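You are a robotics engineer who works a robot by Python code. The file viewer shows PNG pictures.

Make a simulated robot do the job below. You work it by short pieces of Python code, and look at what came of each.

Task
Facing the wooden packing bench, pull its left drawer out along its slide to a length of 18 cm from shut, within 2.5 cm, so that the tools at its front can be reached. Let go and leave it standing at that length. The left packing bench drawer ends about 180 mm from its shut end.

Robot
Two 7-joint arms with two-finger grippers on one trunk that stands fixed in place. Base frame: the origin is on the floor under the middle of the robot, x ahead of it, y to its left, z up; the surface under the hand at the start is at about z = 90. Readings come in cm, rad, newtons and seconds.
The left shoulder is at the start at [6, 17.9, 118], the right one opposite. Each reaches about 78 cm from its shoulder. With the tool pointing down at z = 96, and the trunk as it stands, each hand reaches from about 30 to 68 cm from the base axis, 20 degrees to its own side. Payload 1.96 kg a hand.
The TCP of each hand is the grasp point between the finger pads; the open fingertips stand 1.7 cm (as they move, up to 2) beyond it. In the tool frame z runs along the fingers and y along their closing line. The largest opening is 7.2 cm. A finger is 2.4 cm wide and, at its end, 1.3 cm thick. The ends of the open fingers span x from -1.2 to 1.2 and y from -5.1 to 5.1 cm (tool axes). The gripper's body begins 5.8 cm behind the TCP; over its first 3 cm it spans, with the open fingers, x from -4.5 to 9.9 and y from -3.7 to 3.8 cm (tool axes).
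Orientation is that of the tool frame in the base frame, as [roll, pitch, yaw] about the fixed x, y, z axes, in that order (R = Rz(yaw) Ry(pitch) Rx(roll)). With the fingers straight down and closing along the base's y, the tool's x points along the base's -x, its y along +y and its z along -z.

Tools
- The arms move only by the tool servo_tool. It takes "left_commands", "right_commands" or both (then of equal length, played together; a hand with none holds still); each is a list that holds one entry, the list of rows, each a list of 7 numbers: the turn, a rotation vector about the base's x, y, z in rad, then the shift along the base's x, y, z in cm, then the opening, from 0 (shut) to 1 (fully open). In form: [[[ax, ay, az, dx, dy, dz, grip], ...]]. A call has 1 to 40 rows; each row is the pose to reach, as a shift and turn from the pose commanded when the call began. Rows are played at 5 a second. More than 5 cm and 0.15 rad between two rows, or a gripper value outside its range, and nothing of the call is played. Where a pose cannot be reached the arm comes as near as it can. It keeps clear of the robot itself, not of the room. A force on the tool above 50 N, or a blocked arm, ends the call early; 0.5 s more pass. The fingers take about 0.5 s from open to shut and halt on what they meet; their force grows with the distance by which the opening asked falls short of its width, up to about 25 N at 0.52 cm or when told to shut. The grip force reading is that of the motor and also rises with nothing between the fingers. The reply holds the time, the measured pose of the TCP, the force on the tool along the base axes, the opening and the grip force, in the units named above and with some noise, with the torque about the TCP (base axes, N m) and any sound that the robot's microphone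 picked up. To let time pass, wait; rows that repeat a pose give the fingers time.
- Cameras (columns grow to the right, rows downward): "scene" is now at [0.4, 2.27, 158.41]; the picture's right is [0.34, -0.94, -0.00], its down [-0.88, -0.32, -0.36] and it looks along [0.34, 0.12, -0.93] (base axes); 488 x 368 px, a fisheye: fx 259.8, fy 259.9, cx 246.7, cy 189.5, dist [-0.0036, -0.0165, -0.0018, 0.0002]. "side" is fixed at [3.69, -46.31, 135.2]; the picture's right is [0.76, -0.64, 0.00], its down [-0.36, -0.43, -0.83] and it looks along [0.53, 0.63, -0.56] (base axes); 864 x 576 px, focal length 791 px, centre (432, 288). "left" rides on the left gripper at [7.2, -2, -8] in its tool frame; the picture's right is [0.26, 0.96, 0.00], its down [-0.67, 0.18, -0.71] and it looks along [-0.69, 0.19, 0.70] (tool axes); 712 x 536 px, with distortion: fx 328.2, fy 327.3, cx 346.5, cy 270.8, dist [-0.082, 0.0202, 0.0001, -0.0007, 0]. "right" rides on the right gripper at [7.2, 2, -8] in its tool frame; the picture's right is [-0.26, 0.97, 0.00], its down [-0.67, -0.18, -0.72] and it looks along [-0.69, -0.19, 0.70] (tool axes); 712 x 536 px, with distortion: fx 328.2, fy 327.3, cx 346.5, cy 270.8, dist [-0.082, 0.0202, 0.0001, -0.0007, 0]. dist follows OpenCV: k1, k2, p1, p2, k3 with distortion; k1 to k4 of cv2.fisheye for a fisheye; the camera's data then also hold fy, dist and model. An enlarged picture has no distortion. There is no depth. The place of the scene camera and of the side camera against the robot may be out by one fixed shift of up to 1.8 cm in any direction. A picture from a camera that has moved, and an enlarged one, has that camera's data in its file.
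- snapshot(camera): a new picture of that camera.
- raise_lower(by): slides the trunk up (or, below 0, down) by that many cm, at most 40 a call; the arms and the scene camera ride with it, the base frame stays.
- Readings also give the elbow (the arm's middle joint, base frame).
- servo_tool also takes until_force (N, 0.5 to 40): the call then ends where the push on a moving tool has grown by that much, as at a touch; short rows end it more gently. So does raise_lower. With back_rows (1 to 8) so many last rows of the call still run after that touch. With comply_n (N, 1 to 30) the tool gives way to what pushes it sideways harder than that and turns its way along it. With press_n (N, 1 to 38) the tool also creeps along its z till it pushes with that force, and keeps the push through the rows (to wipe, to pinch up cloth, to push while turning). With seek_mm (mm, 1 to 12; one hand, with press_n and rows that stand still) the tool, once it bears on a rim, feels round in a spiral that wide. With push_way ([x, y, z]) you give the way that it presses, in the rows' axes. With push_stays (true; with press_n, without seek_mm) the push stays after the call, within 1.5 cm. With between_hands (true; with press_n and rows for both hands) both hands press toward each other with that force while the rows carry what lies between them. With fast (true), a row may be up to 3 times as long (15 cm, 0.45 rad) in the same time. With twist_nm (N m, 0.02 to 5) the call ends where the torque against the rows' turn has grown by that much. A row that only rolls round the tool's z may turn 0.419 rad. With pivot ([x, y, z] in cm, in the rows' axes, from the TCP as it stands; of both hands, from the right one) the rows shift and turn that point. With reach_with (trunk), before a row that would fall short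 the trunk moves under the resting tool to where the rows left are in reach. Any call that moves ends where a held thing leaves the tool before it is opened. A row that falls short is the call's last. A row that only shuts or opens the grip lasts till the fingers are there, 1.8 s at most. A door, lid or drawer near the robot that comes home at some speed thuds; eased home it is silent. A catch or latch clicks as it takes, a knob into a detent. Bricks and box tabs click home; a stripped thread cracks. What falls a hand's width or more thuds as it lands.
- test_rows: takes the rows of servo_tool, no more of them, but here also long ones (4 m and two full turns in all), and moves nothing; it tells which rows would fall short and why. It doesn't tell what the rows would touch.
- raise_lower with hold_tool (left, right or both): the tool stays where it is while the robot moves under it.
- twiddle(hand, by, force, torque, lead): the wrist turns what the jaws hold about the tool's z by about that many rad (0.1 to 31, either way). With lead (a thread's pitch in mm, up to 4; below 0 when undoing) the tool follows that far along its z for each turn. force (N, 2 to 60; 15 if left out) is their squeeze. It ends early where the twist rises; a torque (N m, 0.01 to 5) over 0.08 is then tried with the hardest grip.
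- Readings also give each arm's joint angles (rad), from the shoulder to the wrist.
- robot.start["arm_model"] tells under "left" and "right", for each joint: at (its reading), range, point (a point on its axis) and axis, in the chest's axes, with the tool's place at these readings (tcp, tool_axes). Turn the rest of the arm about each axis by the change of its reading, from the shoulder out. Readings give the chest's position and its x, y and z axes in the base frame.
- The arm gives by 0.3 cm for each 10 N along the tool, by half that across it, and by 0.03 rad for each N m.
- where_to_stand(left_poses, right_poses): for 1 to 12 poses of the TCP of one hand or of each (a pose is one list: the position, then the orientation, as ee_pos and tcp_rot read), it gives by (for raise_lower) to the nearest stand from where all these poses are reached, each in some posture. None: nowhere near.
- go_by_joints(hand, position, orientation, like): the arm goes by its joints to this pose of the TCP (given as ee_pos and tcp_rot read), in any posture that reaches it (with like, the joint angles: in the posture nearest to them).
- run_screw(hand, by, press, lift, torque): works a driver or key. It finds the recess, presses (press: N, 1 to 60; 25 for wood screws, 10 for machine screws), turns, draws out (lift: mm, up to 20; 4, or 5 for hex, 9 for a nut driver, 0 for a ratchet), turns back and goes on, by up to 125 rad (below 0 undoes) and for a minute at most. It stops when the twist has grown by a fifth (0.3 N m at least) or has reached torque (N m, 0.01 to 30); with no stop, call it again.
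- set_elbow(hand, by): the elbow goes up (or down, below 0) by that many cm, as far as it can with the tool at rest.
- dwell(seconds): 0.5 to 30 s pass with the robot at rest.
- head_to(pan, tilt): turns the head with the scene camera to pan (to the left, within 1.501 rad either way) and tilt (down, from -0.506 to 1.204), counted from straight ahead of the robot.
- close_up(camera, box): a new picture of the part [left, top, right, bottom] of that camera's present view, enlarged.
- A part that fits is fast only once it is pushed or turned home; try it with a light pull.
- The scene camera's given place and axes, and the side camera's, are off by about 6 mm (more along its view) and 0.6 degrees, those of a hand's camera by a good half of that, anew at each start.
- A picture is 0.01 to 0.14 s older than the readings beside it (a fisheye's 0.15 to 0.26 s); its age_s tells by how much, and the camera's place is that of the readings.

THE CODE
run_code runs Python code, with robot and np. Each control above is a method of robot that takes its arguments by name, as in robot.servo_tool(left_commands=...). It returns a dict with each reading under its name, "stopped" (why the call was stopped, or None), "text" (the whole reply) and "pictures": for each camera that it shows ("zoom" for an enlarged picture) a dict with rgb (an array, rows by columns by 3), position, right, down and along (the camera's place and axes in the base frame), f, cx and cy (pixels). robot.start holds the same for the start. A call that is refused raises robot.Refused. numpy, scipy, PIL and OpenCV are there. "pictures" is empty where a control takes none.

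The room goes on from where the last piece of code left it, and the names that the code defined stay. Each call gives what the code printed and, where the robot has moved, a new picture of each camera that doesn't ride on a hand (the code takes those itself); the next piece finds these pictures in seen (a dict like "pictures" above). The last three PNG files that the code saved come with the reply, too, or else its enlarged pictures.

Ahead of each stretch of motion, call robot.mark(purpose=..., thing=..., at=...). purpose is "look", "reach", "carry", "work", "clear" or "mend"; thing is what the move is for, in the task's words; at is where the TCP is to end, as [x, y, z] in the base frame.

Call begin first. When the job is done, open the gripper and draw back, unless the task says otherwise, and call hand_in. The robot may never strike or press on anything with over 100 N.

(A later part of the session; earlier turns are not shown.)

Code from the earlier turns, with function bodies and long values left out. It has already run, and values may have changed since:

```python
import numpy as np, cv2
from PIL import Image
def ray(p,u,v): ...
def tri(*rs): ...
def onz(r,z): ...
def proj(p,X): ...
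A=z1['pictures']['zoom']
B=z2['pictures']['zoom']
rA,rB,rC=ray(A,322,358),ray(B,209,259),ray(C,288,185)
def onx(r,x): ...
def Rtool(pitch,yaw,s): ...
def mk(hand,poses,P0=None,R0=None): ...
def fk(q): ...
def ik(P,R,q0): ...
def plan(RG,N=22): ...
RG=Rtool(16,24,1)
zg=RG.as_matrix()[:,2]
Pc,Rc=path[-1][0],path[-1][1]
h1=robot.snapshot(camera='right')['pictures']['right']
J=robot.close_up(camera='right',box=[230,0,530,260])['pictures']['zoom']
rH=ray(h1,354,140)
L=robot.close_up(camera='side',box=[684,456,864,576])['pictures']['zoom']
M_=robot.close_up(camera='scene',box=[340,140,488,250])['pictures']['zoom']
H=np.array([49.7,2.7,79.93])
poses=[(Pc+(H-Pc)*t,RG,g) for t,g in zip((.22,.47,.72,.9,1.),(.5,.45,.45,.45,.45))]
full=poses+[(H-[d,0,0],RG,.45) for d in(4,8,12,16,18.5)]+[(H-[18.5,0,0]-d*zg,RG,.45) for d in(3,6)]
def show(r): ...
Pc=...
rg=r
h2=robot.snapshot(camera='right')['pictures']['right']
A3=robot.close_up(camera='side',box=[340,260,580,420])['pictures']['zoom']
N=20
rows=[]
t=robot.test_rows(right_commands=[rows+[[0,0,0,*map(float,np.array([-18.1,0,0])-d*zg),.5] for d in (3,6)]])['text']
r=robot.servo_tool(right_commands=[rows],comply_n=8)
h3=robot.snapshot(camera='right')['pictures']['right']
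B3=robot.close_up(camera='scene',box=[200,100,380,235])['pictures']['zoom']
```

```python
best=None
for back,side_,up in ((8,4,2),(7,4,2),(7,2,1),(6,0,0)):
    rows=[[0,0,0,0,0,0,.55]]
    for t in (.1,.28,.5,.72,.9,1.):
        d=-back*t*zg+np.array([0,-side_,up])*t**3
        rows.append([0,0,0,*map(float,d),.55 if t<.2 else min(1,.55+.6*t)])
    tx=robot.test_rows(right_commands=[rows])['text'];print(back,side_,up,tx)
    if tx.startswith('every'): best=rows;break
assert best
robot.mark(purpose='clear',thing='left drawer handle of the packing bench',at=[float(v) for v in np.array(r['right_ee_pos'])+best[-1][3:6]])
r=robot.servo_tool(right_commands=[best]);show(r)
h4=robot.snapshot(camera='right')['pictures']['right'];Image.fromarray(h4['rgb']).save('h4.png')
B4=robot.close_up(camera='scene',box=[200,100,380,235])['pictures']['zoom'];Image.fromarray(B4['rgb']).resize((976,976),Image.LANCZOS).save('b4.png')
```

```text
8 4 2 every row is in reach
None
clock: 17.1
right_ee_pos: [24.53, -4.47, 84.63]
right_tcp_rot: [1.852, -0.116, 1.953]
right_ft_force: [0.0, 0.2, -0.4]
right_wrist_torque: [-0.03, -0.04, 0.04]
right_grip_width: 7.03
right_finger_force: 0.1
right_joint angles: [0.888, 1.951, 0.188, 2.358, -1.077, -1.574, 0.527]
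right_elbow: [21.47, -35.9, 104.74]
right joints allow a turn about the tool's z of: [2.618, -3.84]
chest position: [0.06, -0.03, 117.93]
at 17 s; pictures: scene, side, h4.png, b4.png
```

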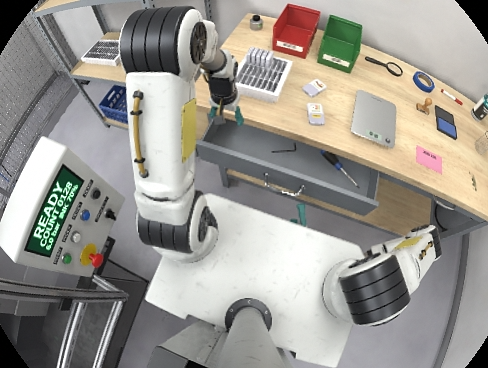

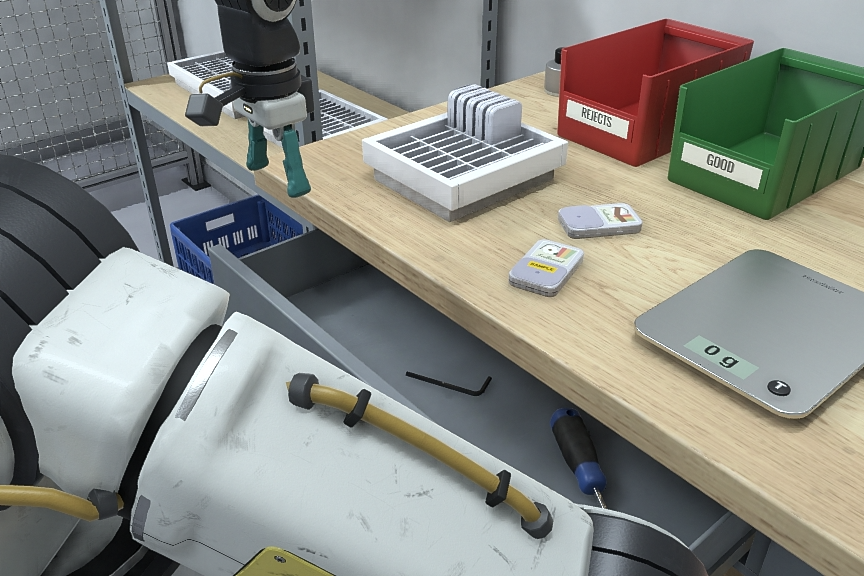

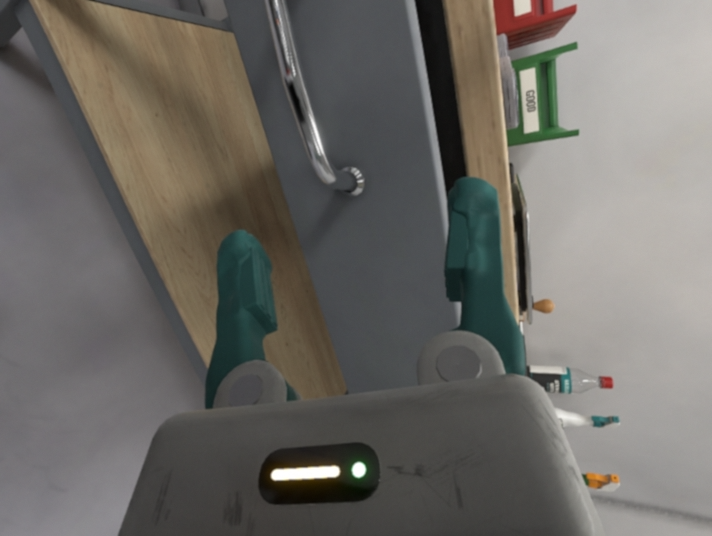

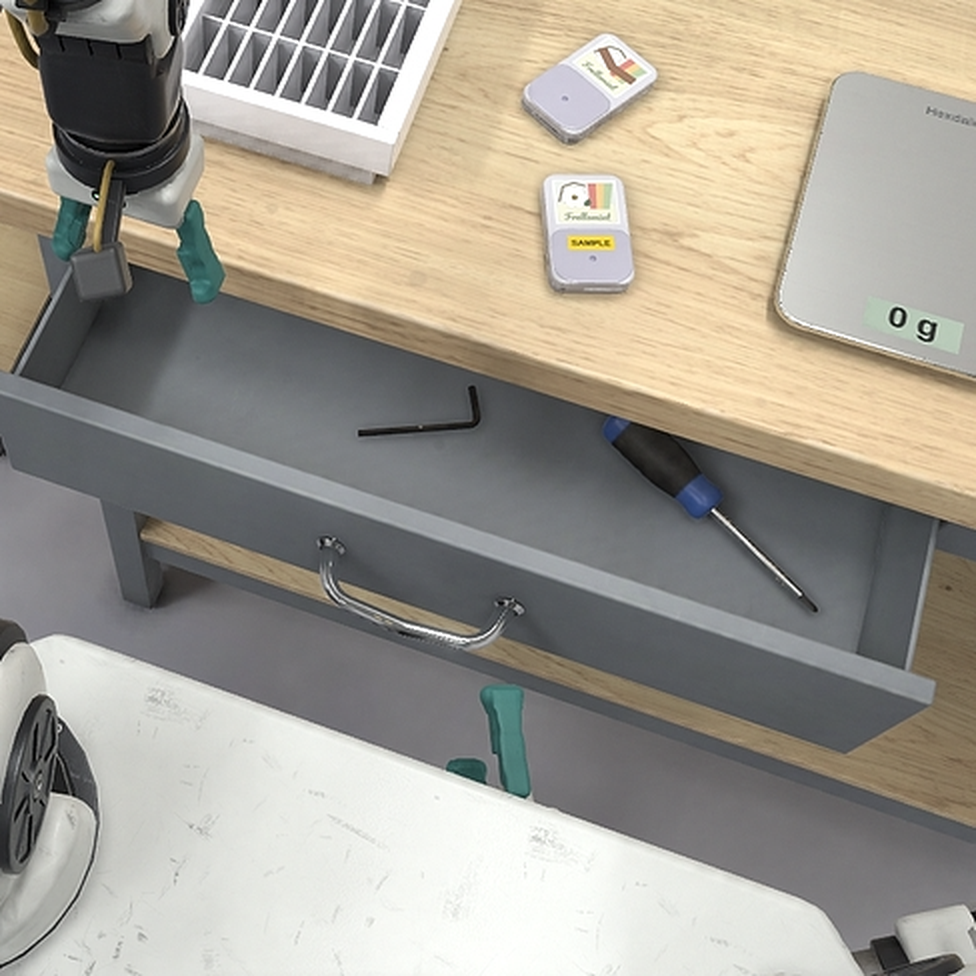

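```python
a=onz(ray(B,209,259),80);b=onz(ray(B4,395/2,627/2),80);print('scene: shut',a,'now',b,'travel',a[0]-b[0])
print('right drawer handle',onz(ray(M_,548/2,533/2),80))
a=onz(ray(h1,398,229),80);b=onz(ray(h4,349,181),80);print('hand cam foot',a,b,a[0]-b[0])
```

```text
scene: shut [49.53045241  1.74724822 80.        ] now [31.57567066  2.32727899 80.        ] travel 17.954781744352886
right drawer handle [ 49.05748967 -64.0780235   80.        ]
hand cam foot [53.91872467 -3.39792615 80.        ] [35.7036356 -3.5685641 80.       ] 18.21508907725262
at 17 s; pictures: none, as the robot has not moved
```

Request:
hand_in()

```text
Handed in.
```

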